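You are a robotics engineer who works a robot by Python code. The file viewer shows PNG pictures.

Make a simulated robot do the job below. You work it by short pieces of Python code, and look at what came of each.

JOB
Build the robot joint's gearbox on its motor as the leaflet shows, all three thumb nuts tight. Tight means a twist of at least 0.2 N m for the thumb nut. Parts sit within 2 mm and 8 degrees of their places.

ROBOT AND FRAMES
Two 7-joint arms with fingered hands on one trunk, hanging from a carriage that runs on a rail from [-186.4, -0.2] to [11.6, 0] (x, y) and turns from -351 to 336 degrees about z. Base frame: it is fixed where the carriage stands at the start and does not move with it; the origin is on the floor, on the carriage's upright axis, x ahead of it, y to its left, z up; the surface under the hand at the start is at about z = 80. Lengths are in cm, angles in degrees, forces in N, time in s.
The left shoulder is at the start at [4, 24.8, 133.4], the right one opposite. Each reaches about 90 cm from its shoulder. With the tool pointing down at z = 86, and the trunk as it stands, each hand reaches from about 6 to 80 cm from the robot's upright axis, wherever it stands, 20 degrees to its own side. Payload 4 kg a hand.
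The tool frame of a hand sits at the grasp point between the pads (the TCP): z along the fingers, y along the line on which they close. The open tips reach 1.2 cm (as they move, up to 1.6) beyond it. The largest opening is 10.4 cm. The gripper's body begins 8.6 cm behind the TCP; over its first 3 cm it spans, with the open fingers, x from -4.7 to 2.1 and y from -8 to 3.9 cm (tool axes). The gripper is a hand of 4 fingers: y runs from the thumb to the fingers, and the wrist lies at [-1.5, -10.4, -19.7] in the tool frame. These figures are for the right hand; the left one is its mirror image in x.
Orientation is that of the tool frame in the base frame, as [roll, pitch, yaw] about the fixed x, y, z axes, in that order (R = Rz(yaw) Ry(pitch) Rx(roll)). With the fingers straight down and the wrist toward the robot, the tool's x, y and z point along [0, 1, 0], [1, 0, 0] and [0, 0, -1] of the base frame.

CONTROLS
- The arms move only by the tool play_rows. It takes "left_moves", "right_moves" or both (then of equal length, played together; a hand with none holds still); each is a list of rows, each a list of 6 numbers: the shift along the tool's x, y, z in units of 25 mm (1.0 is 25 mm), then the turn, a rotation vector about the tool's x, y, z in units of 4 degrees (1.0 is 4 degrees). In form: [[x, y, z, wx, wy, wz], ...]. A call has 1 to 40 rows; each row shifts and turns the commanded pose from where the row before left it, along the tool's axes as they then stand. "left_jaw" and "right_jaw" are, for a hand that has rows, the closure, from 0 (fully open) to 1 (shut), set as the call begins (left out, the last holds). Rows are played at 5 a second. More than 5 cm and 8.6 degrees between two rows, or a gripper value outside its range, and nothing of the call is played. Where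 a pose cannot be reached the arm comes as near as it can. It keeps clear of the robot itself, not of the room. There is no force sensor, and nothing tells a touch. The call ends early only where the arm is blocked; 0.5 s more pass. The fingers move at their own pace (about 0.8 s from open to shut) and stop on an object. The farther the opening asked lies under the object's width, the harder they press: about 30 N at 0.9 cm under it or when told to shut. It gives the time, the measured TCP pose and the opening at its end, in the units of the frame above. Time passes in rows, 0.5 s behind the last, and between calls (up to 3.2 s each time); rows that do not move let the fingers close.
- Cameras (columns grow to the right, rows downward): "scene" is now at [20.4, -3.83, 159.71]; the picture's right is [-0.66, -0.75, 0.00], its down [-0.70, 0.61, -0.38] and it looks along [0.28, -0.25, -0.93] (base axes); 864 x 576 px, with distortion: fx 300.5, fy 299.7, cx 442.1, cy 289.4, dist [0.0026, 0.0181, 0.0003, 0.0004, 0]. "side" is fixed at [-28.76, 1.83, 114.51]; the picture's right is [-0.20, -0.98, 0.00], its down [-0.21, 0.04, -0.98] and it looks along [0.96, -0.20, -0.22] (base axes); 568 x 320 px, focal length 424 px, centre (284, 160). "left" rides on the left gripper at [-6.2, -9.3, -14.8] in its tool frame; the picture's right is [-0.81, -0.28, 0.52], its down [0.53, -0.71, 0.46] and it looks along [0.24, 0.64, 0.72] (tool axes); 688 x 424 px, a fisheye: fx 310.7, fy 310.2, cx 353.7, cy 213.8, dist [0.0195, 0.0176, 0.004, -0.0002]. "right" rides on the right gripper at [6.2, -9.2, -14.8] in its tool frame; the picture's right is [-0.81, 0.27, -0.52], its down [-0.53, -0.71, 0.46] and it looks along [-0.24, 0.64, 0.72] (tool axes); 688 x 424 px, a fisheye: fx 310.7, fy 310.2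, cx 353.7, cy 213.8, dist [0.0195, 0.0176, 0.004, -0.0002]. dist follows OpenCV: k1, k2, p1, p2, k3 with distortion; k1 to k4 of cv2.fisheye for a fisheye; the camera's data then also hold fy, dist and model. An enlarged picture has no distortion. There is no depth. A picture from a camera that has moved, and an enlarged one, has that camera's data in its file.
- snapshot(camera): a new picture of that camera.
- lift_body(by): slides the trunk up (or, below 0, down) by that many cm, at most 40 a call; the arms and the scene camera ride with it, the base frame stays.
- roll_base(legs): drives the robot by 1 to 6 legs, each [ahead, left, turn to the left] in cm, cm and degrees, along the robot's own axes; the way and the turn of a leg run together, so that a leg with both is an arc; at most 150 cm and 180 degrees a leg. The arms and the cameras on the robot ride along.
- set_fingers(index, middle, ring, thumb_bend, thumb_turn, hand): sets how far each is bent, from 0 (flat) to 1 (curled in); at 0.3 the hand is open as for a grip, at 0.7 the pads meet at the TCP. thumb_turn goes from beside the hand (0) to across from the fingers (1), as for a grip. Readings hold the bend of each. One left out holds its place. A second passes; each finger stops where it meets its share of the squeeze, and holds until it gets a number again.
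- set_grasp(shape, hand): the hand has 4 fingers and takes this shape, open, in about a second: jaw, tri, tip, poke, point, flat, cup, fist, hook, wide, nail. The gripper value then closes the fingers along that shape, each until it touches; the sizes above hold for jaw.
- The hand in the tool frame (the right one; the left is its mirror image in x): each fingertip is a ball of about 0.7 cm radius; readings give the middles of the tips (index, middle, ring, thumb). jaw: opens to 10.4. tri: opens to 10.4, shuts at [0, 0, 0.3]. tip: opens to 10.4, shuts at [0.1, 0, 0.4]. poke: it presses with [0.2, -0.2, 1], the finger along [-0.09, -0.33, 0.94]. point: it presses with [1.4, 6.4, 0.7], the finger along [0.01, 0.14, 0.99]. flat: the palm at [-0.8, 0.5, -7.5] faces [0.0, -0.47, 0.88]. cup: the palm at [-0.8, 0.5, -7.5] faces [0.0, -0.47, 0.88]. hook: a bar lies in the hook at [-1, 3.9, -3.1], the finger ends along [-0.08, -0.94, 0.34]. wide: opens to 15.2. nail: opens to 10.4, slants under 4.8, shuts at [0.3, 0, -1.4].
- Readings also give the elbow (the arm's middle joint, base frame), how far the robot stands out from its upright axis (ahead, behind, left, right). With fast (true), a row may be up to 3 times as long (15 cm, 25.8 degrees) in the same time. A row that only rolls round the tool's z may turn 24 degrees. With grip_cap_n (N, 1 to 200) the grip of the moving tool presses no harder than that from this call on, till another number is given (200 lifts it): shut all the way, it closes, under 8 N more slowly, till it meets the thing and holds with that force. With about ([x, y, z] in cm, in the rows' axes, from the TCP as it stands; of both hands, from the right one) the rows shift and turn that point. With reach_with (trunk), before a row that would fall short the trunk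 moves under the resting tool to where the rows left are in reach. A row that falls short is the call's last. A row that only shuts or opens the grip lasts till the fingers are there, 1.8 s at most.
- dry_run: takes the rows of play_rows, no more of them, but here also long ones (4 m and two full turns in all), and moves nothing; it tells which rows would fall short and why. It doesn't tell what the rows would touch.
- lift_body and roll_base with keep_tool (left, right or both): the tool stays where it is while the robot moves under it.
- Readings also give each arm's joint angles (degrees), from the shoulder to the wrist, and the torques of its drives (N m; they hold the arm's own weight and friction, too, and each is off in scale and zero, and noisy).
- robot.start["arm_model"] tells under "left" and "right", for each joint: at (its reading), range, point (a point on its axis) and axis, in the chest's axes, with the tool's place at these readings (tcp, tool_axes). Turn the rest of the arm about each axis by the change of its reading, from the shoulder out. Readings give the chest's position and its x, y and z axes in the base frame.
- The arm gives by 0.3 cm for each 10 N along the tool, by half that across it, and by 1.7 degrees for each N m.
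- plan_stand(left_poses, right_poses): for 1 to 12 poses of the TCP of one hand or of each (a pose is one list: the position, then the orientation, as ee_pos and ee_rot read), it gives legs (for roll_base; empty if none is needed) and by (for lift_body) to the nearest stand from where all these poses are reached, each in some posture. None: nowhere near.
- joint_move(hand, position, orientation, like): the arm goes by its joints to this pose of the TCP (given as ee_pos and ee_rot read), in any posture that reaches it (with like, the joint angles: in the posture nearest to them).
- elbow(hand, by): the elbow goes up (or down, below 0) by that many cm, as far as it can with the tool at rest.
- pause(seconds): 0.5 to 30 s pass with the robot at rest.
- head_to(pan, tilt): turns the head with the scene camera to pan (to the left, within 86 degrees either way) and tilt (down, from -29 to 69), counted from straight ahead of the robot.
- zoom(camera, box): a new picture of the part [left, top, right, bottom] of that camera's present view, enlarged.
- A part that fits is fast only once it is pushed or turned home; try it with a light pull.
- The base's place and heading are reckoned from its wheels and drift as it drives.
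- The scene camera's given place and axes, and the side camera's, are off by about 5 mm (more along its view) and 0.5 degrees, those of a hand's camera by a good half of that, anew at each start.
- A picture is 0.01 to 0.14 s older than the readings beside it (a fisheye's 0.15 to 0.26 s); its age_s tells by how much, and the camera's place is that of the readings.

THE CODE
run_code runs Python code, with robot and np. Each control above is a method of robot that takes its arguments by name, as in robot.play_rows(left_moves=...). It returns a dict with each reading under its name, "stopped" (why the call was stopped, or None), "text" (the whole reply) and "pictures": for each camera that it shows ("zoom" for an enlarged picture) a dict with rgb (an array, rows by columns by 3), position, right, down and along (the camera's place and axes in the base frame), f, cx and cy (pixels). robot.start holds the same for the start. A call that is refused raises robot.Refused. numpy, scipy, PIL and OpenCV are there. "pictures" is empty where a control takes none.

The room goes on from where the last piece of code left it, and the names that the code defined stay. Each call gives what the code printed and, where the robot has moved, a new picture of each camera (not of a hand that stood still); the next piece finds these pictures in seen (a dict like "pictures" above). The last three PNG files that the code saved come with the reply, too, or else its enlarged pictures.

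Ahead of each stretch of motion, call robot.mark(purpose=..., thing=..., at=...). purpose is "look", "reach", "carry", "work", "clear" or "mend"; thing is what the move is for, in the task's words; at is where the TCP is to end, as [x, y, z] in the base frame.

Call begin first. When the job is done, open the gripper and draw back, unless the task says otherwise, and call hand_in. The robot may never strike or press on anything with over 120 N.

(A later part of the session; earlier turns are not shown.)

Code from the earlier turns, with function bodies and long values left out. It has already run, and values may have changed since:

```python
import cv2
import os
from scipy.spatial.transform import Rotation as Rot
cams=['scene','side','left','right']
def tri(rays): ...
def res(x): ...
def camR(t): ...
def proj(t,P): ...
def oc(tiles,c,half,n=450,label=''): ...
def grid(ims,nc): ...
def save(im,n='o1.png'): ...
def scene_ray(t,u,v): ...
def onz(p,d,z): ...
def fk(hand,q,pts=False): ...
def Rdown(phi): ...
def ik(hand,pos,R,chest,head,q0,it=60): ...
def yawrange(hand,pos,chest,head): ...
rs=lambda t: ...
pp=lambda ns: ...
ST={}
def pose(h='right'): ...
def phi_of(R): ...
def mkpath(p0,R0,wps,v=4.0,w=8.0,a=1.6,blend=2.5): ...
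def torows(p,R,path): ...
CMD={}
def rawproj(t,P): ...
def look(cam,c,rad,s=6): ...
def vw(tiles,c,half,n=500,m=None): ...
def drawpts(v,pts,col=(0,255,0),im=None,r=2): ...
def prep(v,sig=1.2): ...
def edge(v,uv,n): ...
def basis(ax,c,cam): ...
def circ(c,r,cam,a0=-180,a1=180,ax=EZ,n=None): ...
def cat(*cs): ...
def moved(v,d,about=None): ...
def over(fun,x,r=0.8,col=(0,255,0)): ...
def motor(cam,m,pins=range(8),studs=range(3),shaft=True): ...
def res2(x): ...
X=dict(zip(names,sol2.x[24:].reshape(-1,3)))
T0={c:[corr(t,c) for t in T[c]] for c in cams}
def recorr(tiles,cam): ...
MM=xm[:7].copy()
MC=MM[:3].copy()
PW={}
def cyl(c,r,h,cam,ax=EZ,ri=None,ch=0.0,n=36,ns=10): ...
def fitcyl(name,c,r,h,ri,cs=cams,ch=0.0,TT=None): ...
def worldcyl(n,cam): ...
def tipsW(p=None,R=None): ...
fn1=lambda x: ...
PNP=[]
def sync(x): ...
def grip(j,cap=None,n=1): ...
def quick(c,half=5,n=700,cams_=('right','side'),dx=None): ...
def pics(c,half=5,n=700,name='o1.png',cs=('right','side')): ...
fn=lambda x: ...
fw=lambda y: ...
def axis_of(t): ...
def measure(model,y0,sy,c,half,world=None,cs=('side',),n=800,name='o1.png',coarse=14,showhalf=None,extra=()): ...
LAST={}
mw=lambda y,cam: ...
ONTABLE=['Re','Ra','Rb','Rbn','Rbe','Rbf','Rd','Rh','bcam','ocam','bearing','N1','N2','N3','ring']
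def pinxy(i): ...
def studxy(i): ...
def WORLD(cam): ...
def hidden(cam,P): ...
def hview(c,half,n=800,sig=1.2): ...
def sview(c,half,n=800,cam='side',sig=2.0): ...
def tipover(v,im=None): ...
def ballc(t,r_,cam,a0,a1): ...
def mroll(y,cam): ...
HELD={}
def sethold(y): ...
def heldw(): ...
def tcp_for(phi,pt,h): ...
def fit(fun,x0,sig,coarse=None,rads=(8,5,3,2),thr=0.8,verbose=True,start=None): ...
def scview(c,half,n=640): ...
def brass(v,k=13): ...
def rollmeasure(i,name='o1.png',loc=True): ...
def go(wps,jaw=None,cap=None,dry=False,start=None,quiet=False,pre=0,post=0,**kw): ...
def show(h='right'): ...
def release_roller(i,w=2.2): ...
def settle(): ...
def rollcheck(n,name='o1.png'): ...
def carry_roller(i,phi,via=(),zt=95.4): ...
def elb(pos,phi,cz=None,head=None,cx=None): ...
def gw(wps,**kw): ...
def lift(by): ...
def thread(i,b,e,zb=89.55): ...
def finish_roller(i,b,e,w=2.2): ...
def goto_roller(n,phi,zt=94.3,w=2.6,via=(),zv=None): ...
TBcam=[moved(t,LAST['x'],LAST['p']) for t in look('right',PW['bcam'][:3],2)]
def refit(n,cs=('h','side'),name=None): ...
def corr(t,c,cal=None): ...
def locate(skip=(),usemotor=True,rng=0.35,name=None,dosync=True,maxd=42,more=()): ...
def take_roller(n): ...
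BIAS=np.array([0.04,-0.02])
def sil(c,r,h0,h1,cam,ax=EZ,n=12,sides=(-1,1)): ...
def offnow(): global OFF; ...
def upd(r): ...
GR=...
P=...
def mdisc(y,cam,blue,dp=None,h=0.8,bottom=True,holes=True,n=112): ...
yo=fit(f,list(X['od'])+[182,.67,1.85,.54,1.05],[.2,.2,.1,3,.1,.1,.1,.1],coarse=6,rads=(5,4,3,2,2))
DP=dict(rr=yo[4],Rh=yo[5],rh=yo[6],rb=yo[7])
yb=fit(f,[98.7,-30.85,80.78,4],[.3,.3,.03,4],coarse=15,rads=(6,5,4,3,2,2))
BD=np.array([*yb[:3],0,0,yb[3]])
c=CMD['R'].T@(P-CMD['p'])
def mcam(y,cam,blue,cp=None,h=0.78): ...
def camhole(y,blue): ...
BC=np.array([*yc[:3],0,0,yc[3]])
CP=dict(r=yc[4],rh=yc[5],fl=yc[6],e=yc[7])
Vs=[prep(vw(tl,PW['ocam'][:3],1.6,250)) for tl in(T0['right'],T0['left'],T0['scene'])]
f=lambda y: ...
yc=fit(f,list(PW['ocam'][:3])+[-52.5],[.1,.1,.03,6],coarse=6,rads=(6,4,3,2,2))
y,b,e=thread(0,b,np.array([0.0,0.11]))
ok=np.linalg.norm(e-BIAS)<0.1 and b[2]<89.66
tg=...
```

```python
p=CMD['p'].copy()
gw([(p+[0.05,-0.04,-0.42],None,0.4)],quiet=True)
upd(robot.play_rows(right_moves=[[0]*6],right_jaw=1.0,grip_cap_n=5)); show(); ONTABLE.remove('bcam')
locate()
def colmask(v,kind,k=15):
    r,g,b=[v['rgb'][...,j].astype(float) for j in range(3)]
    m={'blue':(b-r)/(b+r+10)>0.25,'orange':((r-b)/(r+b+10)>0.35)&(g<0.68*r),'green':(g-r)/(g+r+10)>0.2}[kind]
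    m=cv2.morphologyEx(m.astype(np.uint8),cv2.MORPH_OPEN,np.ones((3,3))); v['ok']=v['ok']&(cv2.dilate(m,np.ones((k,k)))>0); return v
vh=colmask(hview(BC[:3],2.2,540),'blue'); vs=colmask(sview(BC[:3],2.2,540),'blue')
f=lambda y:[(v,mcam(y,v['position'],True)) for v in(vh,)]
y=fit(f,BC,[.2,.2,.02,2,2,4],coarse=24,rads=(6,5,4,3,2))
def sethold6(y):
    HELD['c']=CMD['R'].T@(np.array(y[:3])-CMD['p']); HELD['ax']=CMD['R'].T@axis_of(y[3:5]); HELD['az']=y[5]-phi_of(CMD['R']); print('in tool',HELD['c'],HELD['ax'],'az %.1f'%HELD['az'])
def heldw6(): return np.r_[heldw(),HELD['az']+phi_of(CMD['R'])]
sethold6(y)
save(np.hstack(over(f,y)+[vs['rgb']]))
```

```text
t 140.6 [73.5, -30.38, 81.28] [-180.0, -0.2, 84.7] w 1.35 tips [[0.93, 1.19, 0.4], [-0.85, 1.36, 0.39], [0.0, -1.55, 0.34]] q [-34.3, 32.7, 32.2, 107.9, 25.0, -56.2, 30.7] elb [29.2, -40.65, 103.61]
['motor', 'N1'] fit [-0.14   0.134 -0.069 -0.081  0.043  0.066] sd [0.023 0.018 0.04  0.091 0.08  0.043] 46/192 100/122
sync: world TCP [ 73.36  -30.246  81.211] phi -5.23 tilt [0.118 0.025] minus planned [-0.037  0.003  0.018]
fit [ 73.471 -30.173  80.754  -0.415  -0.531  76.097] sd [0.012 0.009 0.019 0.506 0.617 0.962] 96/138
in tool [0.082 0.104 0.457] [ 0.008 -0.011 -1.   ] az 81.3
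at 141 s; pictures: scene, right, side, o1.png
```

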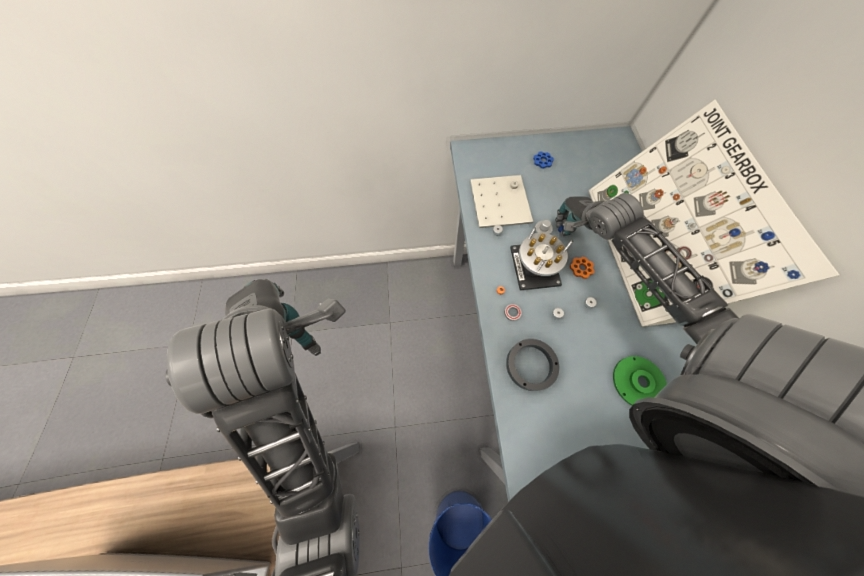

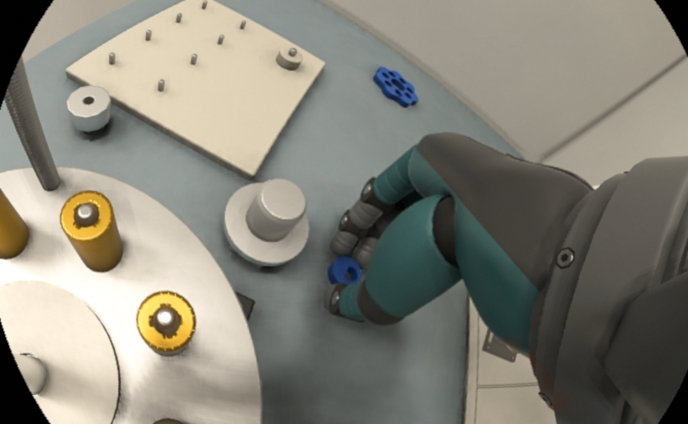

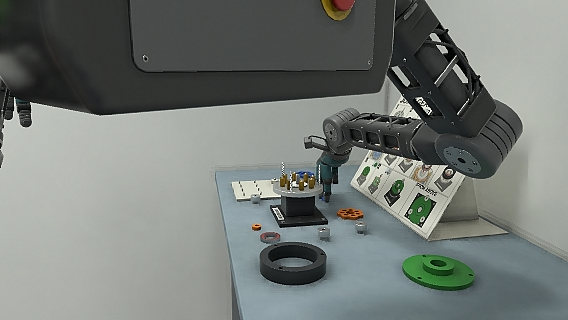

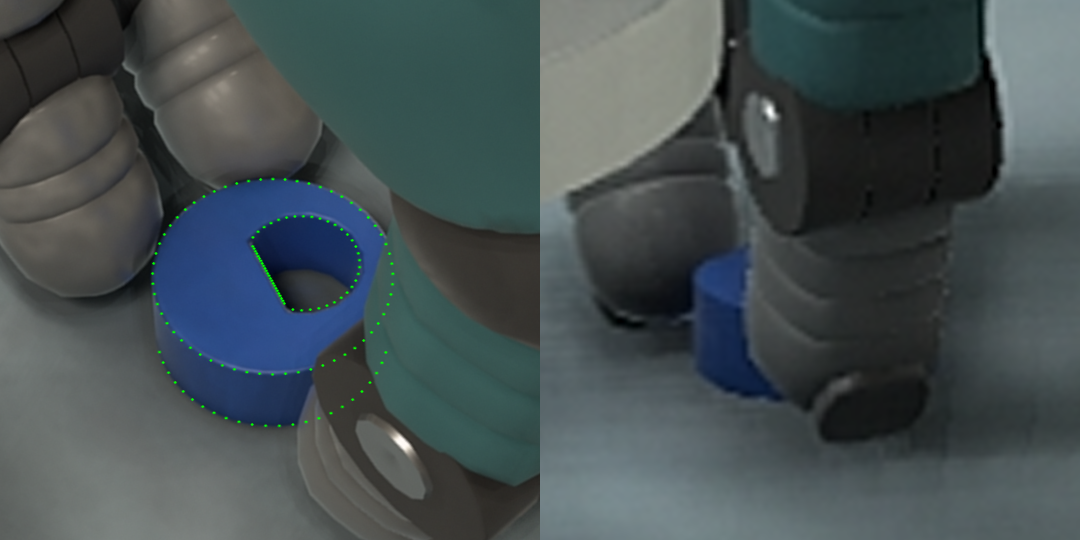

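```python
def mrollers(cam):
    cs=[]
    for i in range(8):
        c=np.r_[pinxy(i),89.6]; cs+=[circ(c-[0,0,0.02],0.585,cam,100,260,n=12),circ(c-[0,0,2.08],0.585,cam,-70,70,n=10),sil(c,0.6,-1.9,-0.15,cam,n=6),circ(c+[0,0,0.2],0.11,cam,n=8)]
    return cat(*cs)
def mshaft(cam):
    t=np.radians(np.linspace(-110,110,20)); s=np.linspace(-0.25,0.25,8)
    return cat((np.stack([MC[0]+0.35*np.cos(t),MC[1]+0.35*np.sin(t),90.2+0*t],1),np.stack([-np.sin(t),np.cos(t),0*t],1)),(np.stack([MC[0]-0.17+0*s,MC[1]+s,90.2+0*s],1),np.tile([0,1.,0],(8,1))))
def WORLD(cam): return cat(motor(cam,MM,pins=[]),mrollers(cam))
def cammeasure(blue,name='o1.png',loc=True):
    if loc: locate()
    y0=heldw6(); c=y0[:3]-[0,0,0.6]; kind='blue' if blue else 'orange'
    vs_=[colmask(v,kind) for v in (hview(c,2.0,540),sview(c,2.0,540),scview(c,2.0,540))]
    def f(y):
        o=[(vs_[0],mcam(y,vs_[0]['position'],blue)),(vs_[1],cyl(y[:3],0.985,0.78,vs_[1]['position'],ax=axis_of(y[3:5]),ns=6)),(vs_[2],mcam(y,vs_[2]['position'],blue))]
        return o
    y=fit(f,y0,[.12,.12,.08,2,2,4],coarse=27,rads=(6,6,5,4,3,2)); sethold6(y)
    b=camhole(y,blue); e=b[:2]-MC[:2]; print('hole bottom',b,'offset',e,'angle error %.1f'%((y[5]-180.1+180)%360-180))
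    ims=over(f,y)
    for v,im in zip(vs_,ims): drawpts(v,cat(mshaft(v['position']),sil([MC[0],MC[1],88],0.45,0,2.0,v['position']))[0],(255,0,0),im,1)
    save(np.hstack(ims),name); return y,b,e
def cam_target(blue,zb):
    ph=180.1-HELD['az']; ph=(ph+180)%360-180; Rr=Rdown(ph); c=Rr@HELD['c']; ax=Rr@HELD['ax']
    return np.r_[MC[0]+(-0.25 if blue else 0.25),MC[1],zb+0.78]-c,ph
tg,ph=cam_target(True,90.55); p=CMD['p'].copy()
robot.mark(purpose='carry',thing='blue cam',at=list(map(float,tg-[0,0,1.6])))
gw([(p+[0,0,1.5],None,0.8,0.5),(p+[0,0,6],None,2.5,2),([p[0]-1,p[1]+1,94.6],35,None,3),([tg[0],tg[1],94.4],ph,None,1.0),(tg,ph,1.0)],post=2,a=1.3)
settle(); y,b,e=cammeasure(True)
```

```text
24 rows 5.0s; target [ 62.799 -20.226  91.787] read+OFF err [ 0.409  0.263 -0.016]
 t 145.6 [63.06, -20.26, 91.83] [-179.9, 0.3, -171.4] w 0.0 tips [[0.89, 0.29, 0.46], [-0.8, 0.45, 0.28], [0.0, -0.37, 0.25]] q [-47.9, 53.5, 42.0, 113.9, 98.2, -75.1, -70.7] elb [35.12, -47.07, 113.48]
['motor', 'ocam', 'bearing', 'N2', 'N3', 'ring'] fit [ 0.038  0.32  -0.013  0.001  0.027 -0.017] sd [0.005 0.006 0.01  0.027 0.027 0.016] 295/528 78/80 111/116 63/122 56/122 114/136
sync: world TCP [ 63.068 -19.93   91.817] phi 98.48 tilt [-0.053 -0.284] minus planned [0.27  0.296 0.03 ]
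fit [ 62.959 -20.005  91.402   0.525  -0.048 179.814] sd [0.109 0.034 0.036 1.5   1.707 4.   ] 0/138 10/84 0/138
in tool [ 0.122 -0.057  0.414] [-0.003 -0.011 -1.   ] az 81.3
hole bottom [ 63.209 -19.999  90.622] offset [0.258 0.138] angle error -0.3
at 146 s; pictures: scene, right, side, o1.png
```

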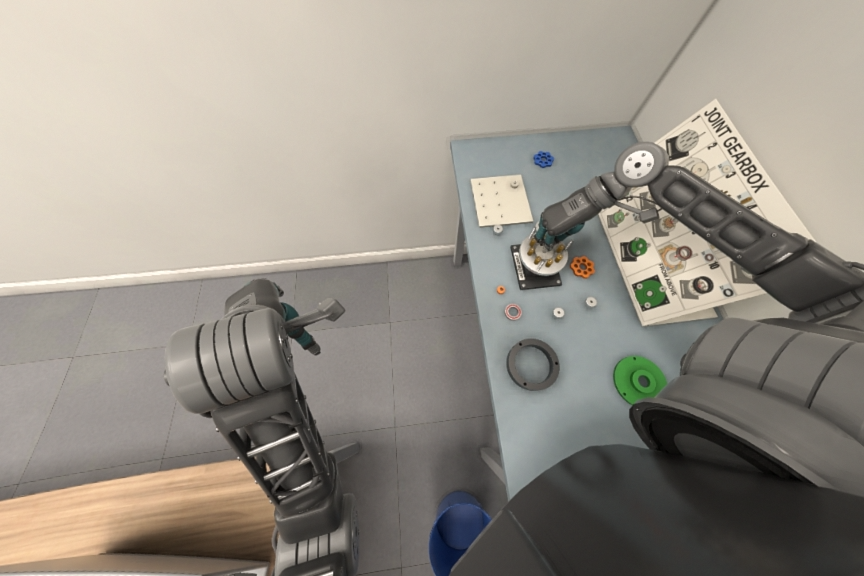

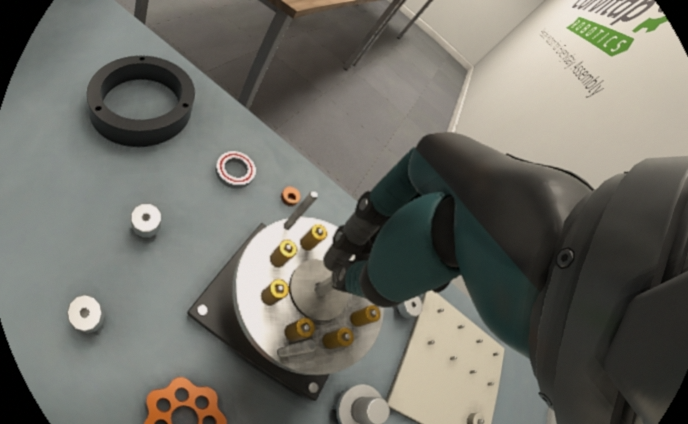

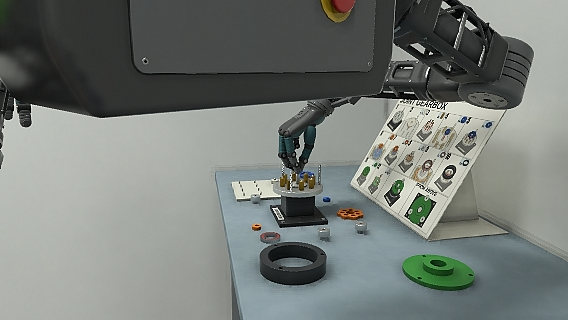

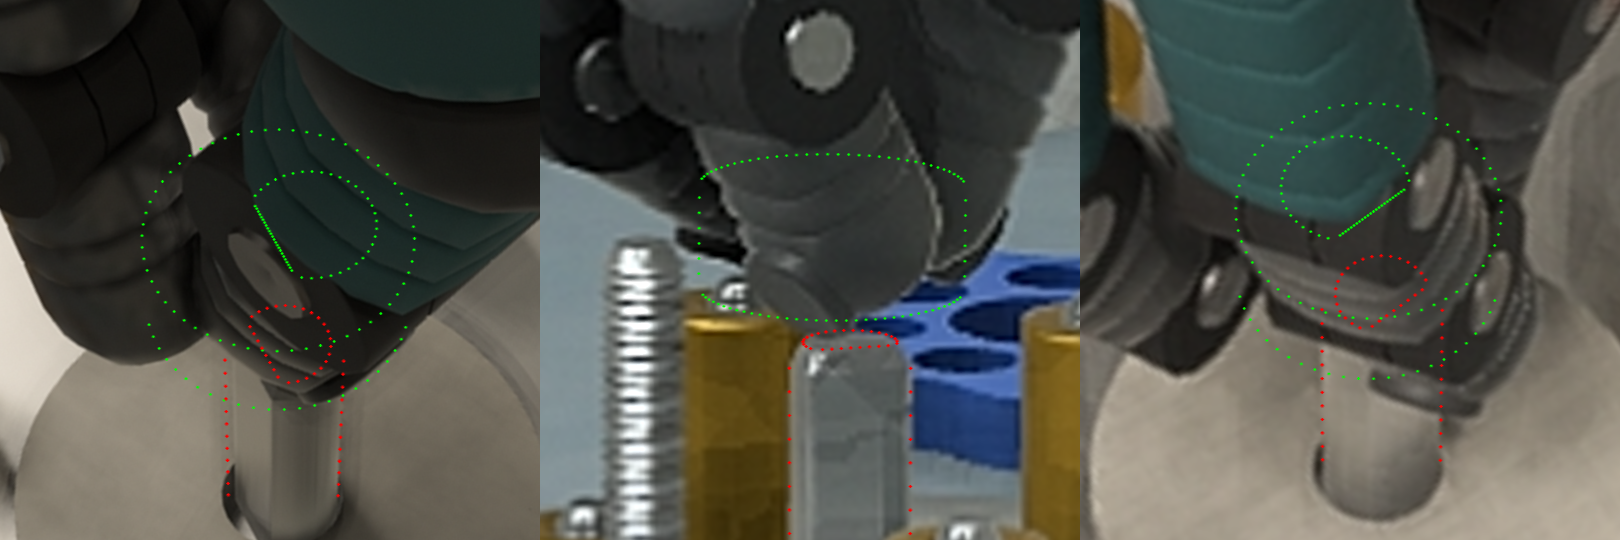

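```python
vs=sview(BC[:3],4,700); vc=sview(BC[:3],6,700,cam='scene')
save(np.hstack([drawpts(vs,mcam(BC,vs['position'],True)[0],r=0.7),vc['rgb']]))
```

```text
at 146 s; pictures: o1.png
```

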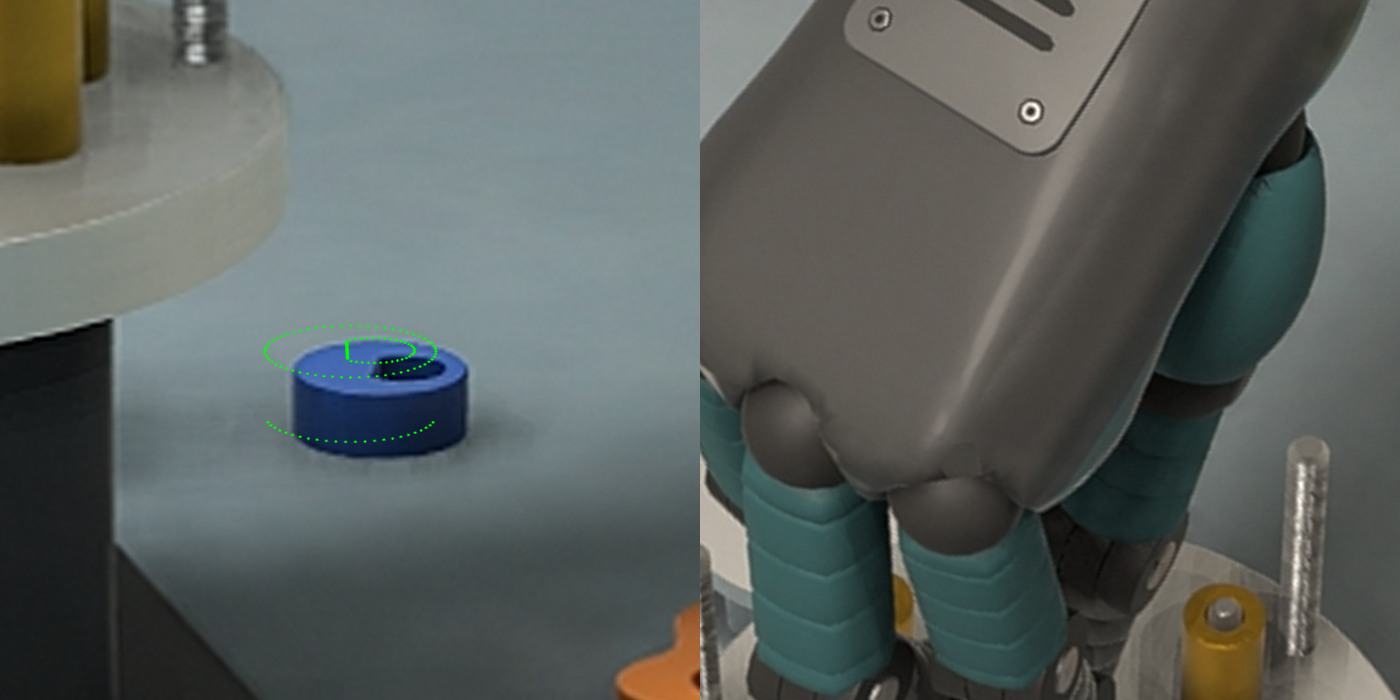

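```python
vs=colmask(sview(BC[:3],2.2,540),'blue'); f=lambda y:[(vs,mcam([y[0],y[1],80.76,0,0,y[2]],vs['position'],True))]
y=fit(f,[72.9,-30.35,75],[.5,.5,15],coarse=24,rads=(6,5,4,3,2)); BC=np.array([y[0],y[1],80.76,0,0,y[2]]); PW['bcam'][:3]=BC[:3]; ONTABLE.append('bcam')
ph=15; p=CMD['p'].copy(); GN=np.array([0.2,-0.05,-0.82])
tg=BC[:3]-Rdown(ph)@GN
robot.mark(purpose='mend',thing='blue cam',at=list(map(float,tg)))
gw([([p[0],p[1],94.3],None,2.0,1.0),([tg[0],tg[1],92],ph+15,None,4.0),(tg+[0,0,9],ph)])
upd(robot.set_grasp(shape='nail',hand='right'))
gw([(tg+[0,0,1.6],ph,2.2)],jaw=1-3.0/10.4,post=2); settle(); locate(skip=['bcam'])
def camontable(y0,blue):
    kind='blue' if blue else 'orange'; vh=colmask(hview(y0[:3],2.2,540),kind); vs=colmask(sview(y0[:3],2.2,540),kind)
    f=lambda y:[(v,mcam([y[0],y[1],80.76,0,0,y[2]],v['position'],blue)) for v in(vh,vs)]
    y=fit(f,[y0[0],y0[1],y0[5]],[.3,.3,15],coarse=24,rads=(8,6,5,4,3,2)); out=np.array([y[0],y[1],80.76,0,0,y[2]])
    print('in tool',CMD['R'].T@(out[:3]-CMD['p']))
    vh2=hview(out[:3]+[0,0,1],4,600); vs2=sview(out[:3]+[0,0,1.5],4,600)
    save(np.hstack([drawpts(v,mcam(out,v['position'],blue)[0],r=0.7) for v in(vh2,vs2)])); return out
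BC=camontable(BC,True)
```

```text
fit [ 72.783 -30.302  60.895] sd [0.009 0.006 1.432] 91/138
14 rows 3.3s; target [ 72.883 -30.482  88.94 ] read+OFF err [-0.155 -0.112 -0.141]
 t 149.4 [72.71, -30.69, 88.86] [-179.8, -0.3, 105.3] w 0.0 tips [[0.89, 0.29, 0.46], [-0.8, 0.45, 0.28], [0.0, -0.37, 0.25]] q [-41.4, 37.4, 44.7, 113.1, 50.2, -58.7, 4.2] elb [29.08, -44.18, 107.24]
7 rows 2.0s; target [ 72.883 -30.482  81.54 ] read+OFF err [-0.105 -0.221 -0.251]
 t 152.3 [72.76, -30.8, 81.35] [-179.7, -0.3, 105.4] w 2.97 tips [[0.18, 2.14, -1.41], [-0.88, -0.34, -4.6], [0.22, -2.39, -1.38]] q [-38.7, 35.4, 36.3, 104.7, 46.9, -49.4, 1.2] elb [29.27, -42.69, 105.52]
['motor', 'N1'] fit [-0.092  0.121  0.002 -0.009 -0.156 -0.01 ] sd [0.011 0.006 0.014 0.045 0.047 0.03 ] 222/528 92/122
sync: world TCP [ 72.678 -30.669  81.362] phi 15.39 tilt [0.201 0.213] minus planned [-0.205 -0.187 -0.178]
fit [ 72.737 -30.284  62.299] sd [0.003 0.003 0.994] 92/138 53/138
in tool [0.353 0.161 0.603]
at 153 s; pictures: scene, right, side, o1.png
```

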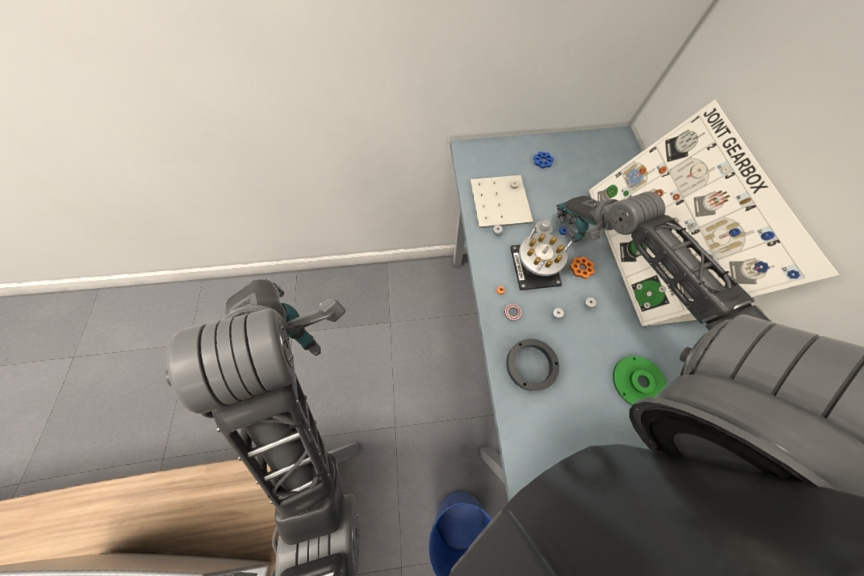

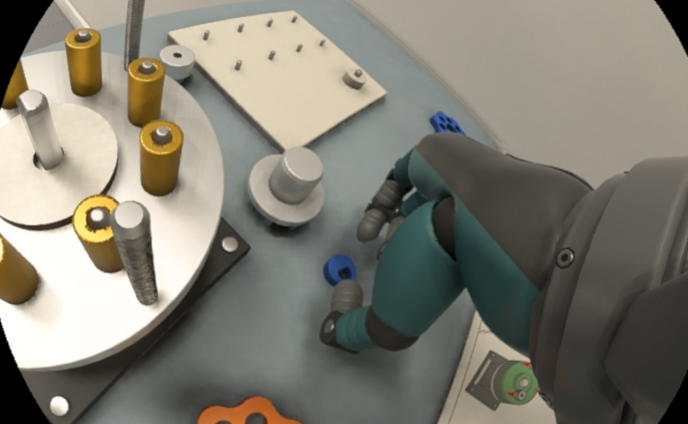

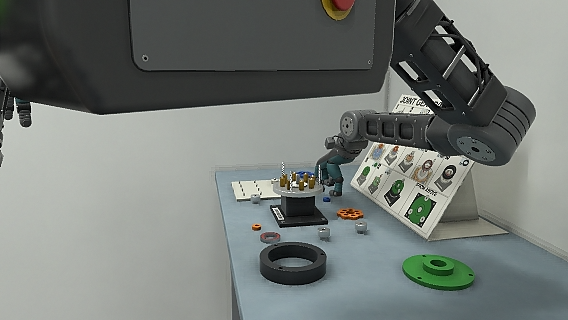

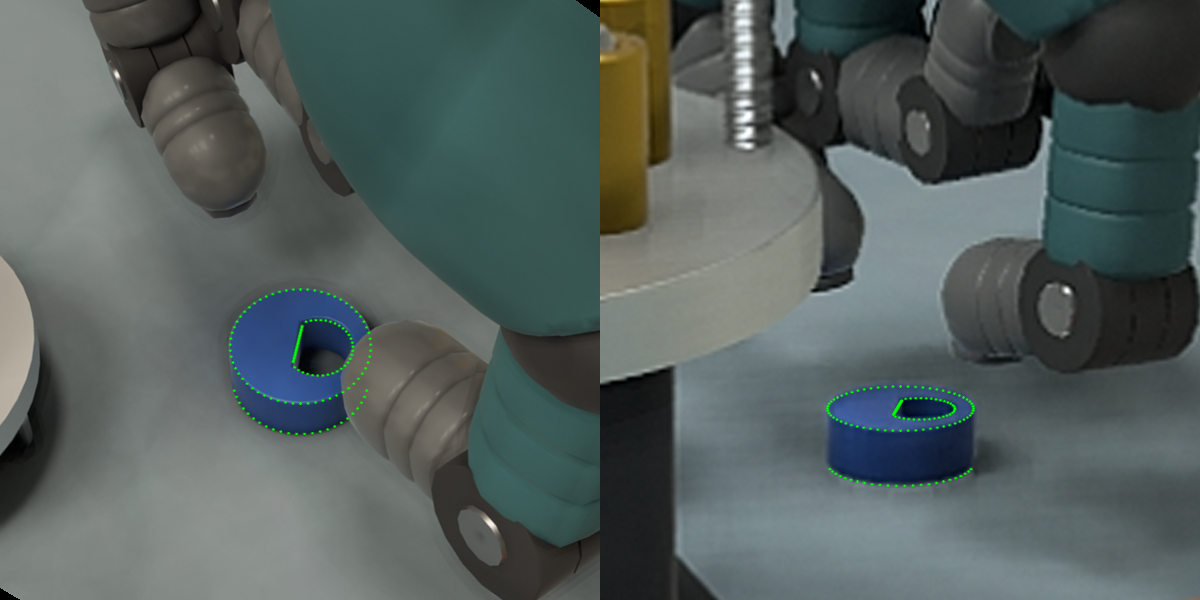

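```python
vh=hview(BC[:3]+[0,0,1],4,600); vs=sview(BC[:3]+[0,0,1.5],4,600); tw=tipsW(CMD['p'],CMD['R'])
for i,r_,(a0,a1),(b0,b1) in((0,0.7,(-110,110),(-110,-50)),(3,0.8,(-200,-40),(-170,-50))):
    f=lambda y:[(vh,ballc(y[:3],r_,vh['position'],-180,180)),(vs,ballc(y[:3],r_,vs['position'],-180,180))]
    y=fit(f,tw[i],[.2,.2,.05],rads=(10,8,6,3,2),verbose=False); print('tip',i,CMD['R'].T@(y[:3]-CMD['p']),ST['right_fingertips'][i])
ph=2; GN=np.array([0.25,-0.08,-0.8]); tg=BC[:3]-Rdown(ph)@GN
gw([(tg+[0,0,0.9],ph,0.8,0.2),(tg,ph,0.5)],post=2); settle(); locate(skip=['bcam']); BC=camontable(BC,True)
```

```text
tip 0 [ 0.4    2.036 -1.39 ] [0.18, 2.14, -1.41]
tip 3 [ 0.358 -2.277 -1.416] [0.22, -2.39, -1.38]
13 rows 2.7s; target [ 72.826 -30.531  79.96 ] read+OFF err [-0.041 -0.039  0.01 ]
 t 155.5 [72.81, -30.66, 80.03] [179.9, 0.0, 91.7] w 3.01 tips [[0.18, 2.14, -1.41], [-0.89, -0.39, -4.73], [0.22, -2.39, -1.38]] q [-33.2, 29.0, 34.3, 106.0, 30.2, -53.4, 16.6] elb [27.84, -39.69, 102.56]
['motor', 'N1'] fit [ 0.015  0.124 -0.086 -0.016  0.009  0.06 ] sd [0.015 0.008 0.018 0.053 0.055 0.037] 139/528 91/122
sync: world TCP [ 72.815 -30.546  79.944] phi 1.76 tilt [-0.013 -0.091] minus planned [-0.011 -0.015 -0.016]
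fit [ 72.743 -30.276  65.511] sd [0.003 0.003 1.05 ] 114/138 15/138
in tool [ 0.271 -0.062 -0.816]
at 156 s; pictures: scene, right, side, o1.png
```

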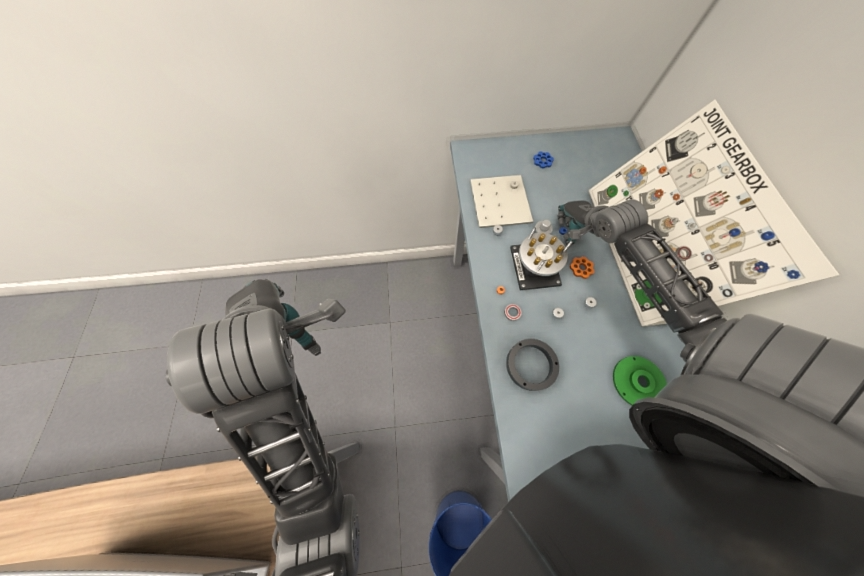

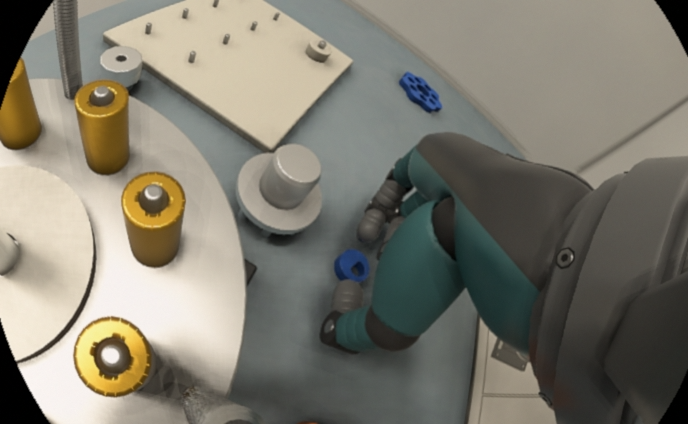

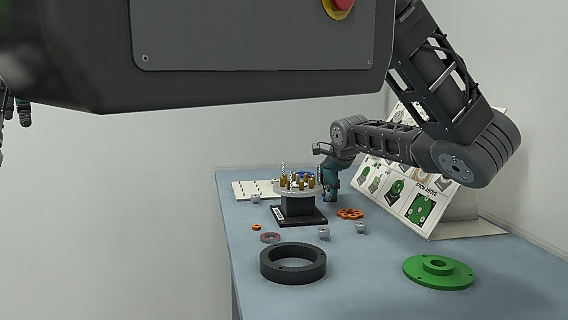

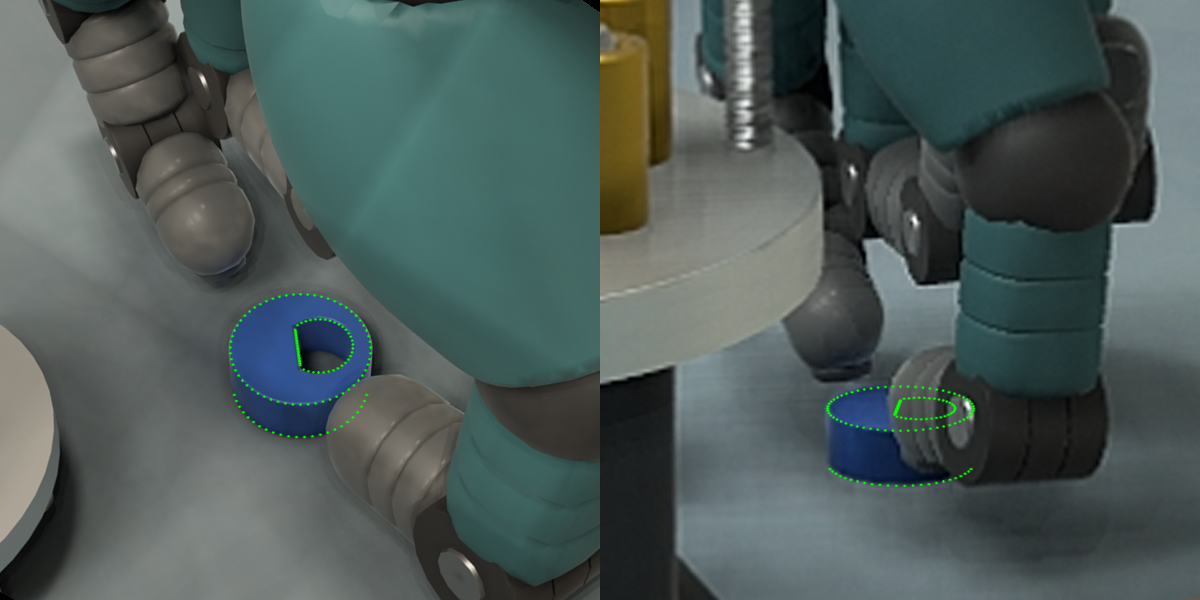

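```python
upd(robot.play_rows(right_moves=[[0]*6],right_jaw=1.0,grip_cap_n=5)); show(); ONTABLE.remove('bcam')
robot.mark(purpose='carry',thing='blue cam',at=[62.7,-20.1,89.6])
p=CMD['p'].copy(); sethold6(BC)
gw([(p+[0,0,1.6],None,0.8)],post=2); settle(); locate()
def heldfit(model,kind,half,sig,cs=('h','side'),name='o1.png',coarse=24,n=540):
    y0=heldw6(); Vs=[]
    for k in cs:
        v=hview(y0[:3],half,n) if k=='h' else (sview(y0[:3],half,n) if k=='side' else scview(y0[:3],half,n)); Vs.append(colmask(v,kind) if kind else v)
    f=lambda y:[(v,model(y,v['position'])) for v in Vs]
    y=fit(f,y0,sig,coarse=coarse,rads=(6,6,5,4,3,2)); sethold6(y); LAST['ims']=over(f,y); LAST['Vs']=Vs
    if name: save(np.hstack(LAST['ims']),name)
    return y
y=heldfit(lambda y,c:mcam(y,c,True),'blue',2.2,[.15,.15,.1,3,3,5])
```

```text
t 157.6 [72.8, -30.67, 80.05] [179.9, 0.0, 91.7] w 1.34 tips [[0.32, 1.34, -1.3], [-0.89, -0.4, -5.33], [0.29, -1.66, -1.56]] q [-33.2, 29.0, 34.3, 106.0, 30.2, -53.4, 16.6] elb [27.79, -39.64, 102.6]
in tool [ 0.271 -0.062 -0.816] [-0.     0.002 -1.   ] az 63.8
5 rows 1.2s; target [ 72.815 -30.546  81.544] read+OFF err [ 0.11   0.076 -0.104]
 t 158.8 [72.95, -30.56, 81.5] [179.9, 0.0, 91.7] w 1.35 tips [[0.32, 1.34, -1.3], [-0.86, -0.25, -5.7], [0.29, -1.66, -1.56]] q [-33.7, 29.4, 35.6, 108.1, 30.8, -55.5, 17.1] elb [27.88, -40.19, 102.61]
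['motor', 'N1'] fit [-0.126  0.115  0.002 -0.043 -0.074  0.096] sd [0.011 0.007 0.018 0.049 0.046 0.031] 175/528 105/122
sync: world TCP [ 72.834 -30.445  81.492] phi 1.80 tilt [-0.04  -0.174] minus planned [ 0.019  0.101 -0.052]
fit [ 72.624 -30.094  82.305  -0.671  -0.534  62.308] sd [0.008 0.004 0.008 0.397 0.408 1.393] 79/138 22/138
in tool [ 0.357 -0.197 -0.814] [ 0.011 -0.006 -1.   ] az 60.5
at 159 s; pictures: scene, right, side, o1.png
```

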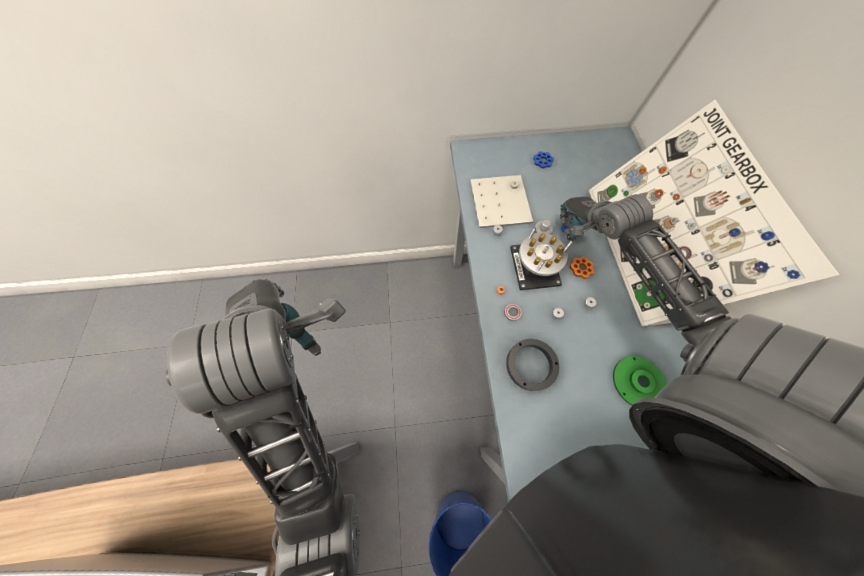

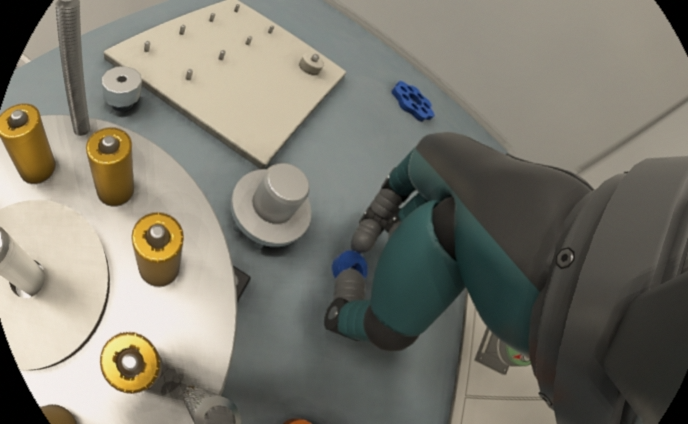

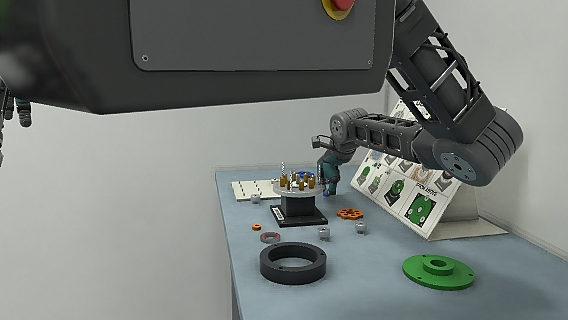

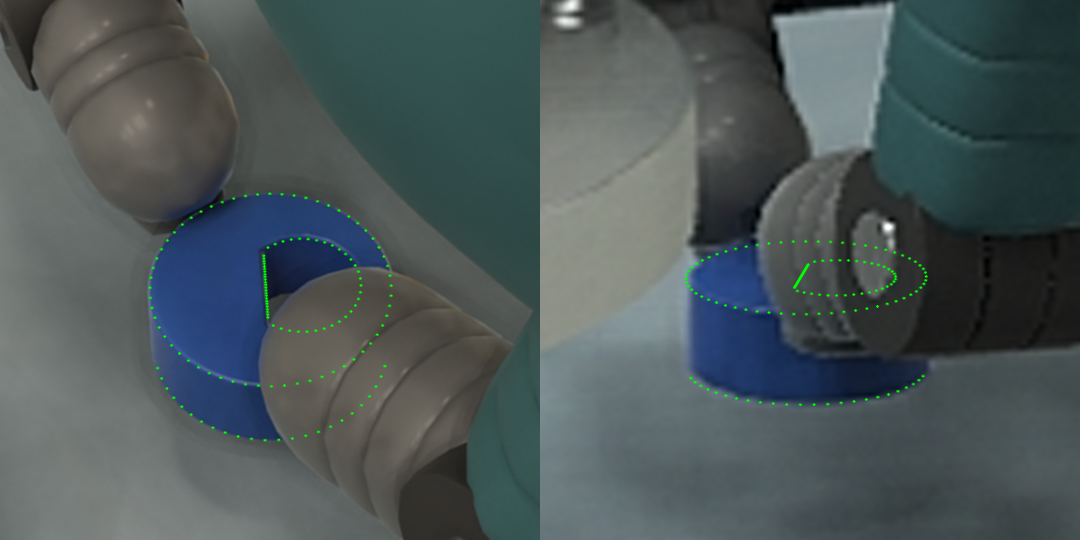

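```python
HELD['az']=61.3
tg,ph=cam_target(True,90.6); p=CMD['p'].copy(); print(tg,ph)
gw([(p+[0,0,5],None,2.2,2),([p[0]-1,p[1]+1,93.4],45,None,3),([tg[0],tg[1],93.1],ph,None,1.0),(tg,ph,1.0)],post=2,a=1.3)
settle(); y,b,e=cammeasure(True)
```

```text
[ 62.919 -19.793  90.566] 118.80000000000001
24 rows 4.9s; target [ 62.919 -19.793  90.566] read+OFF err [0.198 0.19  0.113]
 t 164.2 [62.99, -19.96, 90.74] [-179.9, -0.5, -150.9] w 1.35 tips [[0.32, 1.34, -1.3], [-0.86, -0.25, -5.7], [0.29, -1.66, -1.56]] q [-38.1, 58.7, 31.8, 107.2, 100.7, -85.1, -86.9] elb [39.07, -45.78, 113.37]
['motor', 'bearing', 'N1', 'N2', 'N3', 'ring'] fit [-0.023  0.498  0.013  0.175 -0.144 -0.1  ] sd [0.003 0.005 0.007 0.026 0.017 0.015] 280/528 112/116 88/122 67/122 57/122 124/136
sync: world TCP [ 62.977 -19.462  90.763] phi 119.00 tilt [-0.155  0.245] minus planned [0.058 0.33  0.197]
fit [ 62.692 -19.797  91.538   0.557  -0.063 181.673] sd [0.003 0.004 0.003 0.385 0.264 0.893] 45/138 40/84 13/138
in tool [ 0.415 -0.155 -0.773] [ 0.011 -0.008 -1.   ] az 62.7
hole bottom [ 62.943 -19.782  90.759] offset [-0.009  0.355] angle error 1.6
at 165 s; pictures: scene, right, side, o1.png
```

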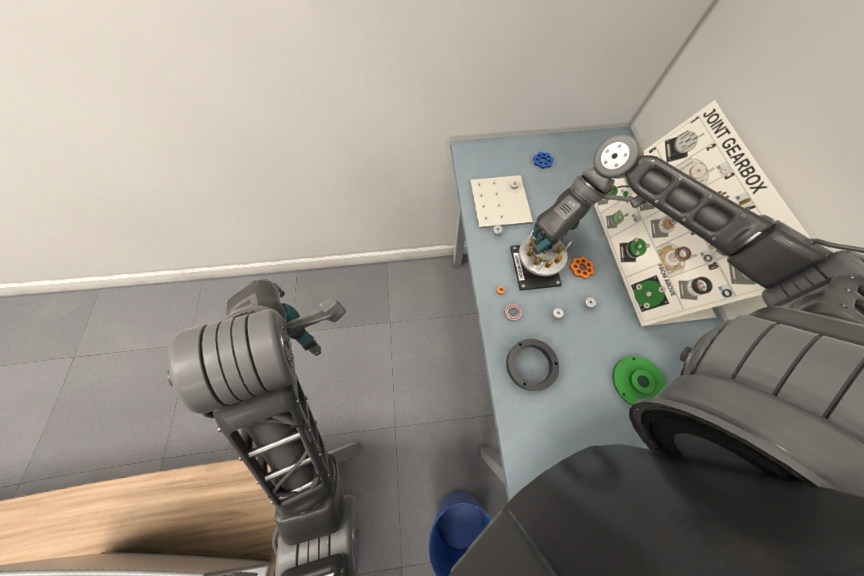

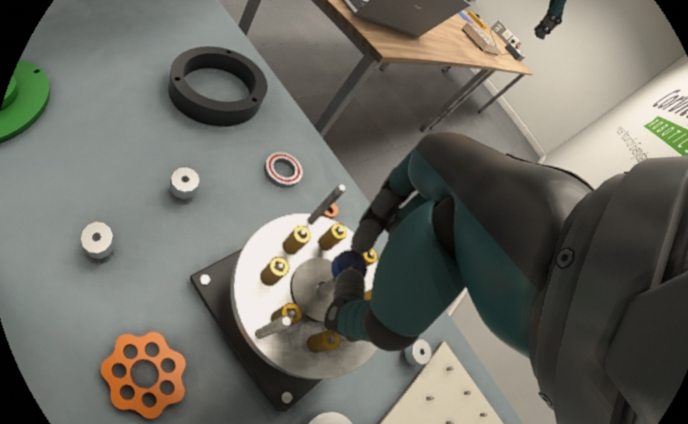

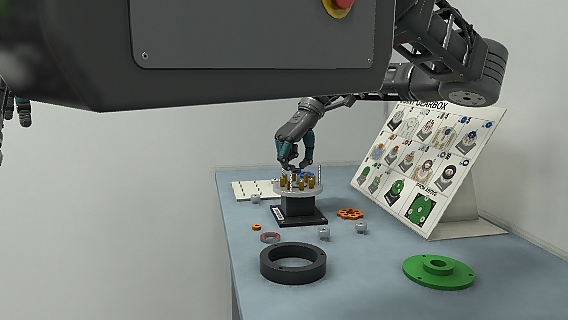

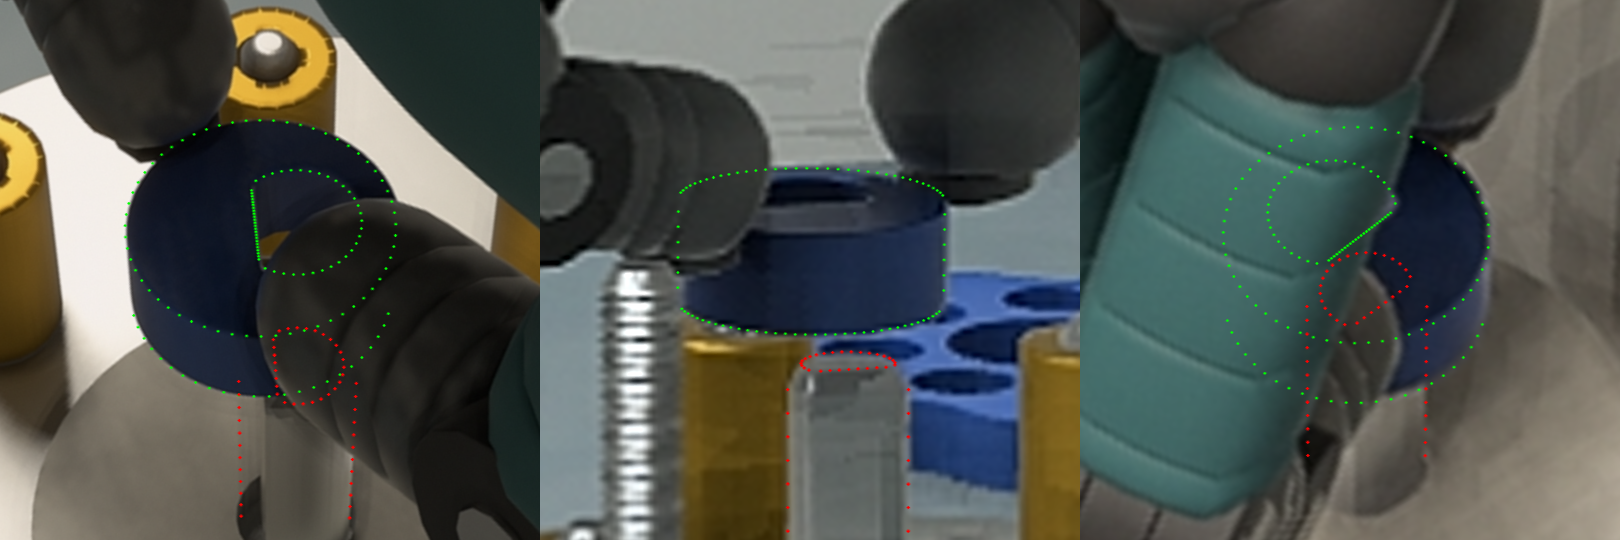

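```python
def nudge(pt,target,dphi=0,v=0.35,pre=None):
    """move so that the held point pt comes to target, turning by dphi about it; the sideways part first"""
    p=CMD['p'].copy(); Rz=Rot.from_euler('z',dphi,degrees=True).as_matrix(); p2=np.array(target)+Rz@(p-pt); R2=Rz@CMD['R']
    dz=p2[2]-p[2]; wps=[(p2,R2,v)]
    if pre is not None and abs(dz-pre)>0.1: wps=[(np.r_[p2[:2],p[2]+pre],R2,v,0.04),(p2,R2,v)]
    gw(wps,post=2,quiet=True,w=20); settle()
nudge(b,[MC[0],MC[1],90.3],-1.2); y,b,e=cammeasure(True)
```

```text
['motor', 'bearing', 'N1', 'N2', 'N3', 'ring'] fit [-0.006  0.518  0.039  0.16  -0.066 -0.14 ] sd [0.003 0.005 0.007 0.026 0.017 0.015] 266/528 112/116 94/122 58/122 54/122 127/136
sync: world TCP [ 62.984 -19.852  90.299] phi 117.96 tilt [-0.116  0.24 ] minus planned [-0.009 -0.035 -0.006]
fit [ 62.679 -20.169  91.061   1.5     0.402 181.642] sd [0.003 0.004 0.003 0.323 0.294 0.896] 47/138 39/84 9/138
in tool [ 0.421 -0.136 -0.761] [ 0.011 -0.026 -1.   ] az 63.7
hole bottom [ 62.923 -20.141  90.28 ] offset [-0.028 -0.005] angle error 1.5
at 166 s; pictures: scene, right, side, o1.png
```

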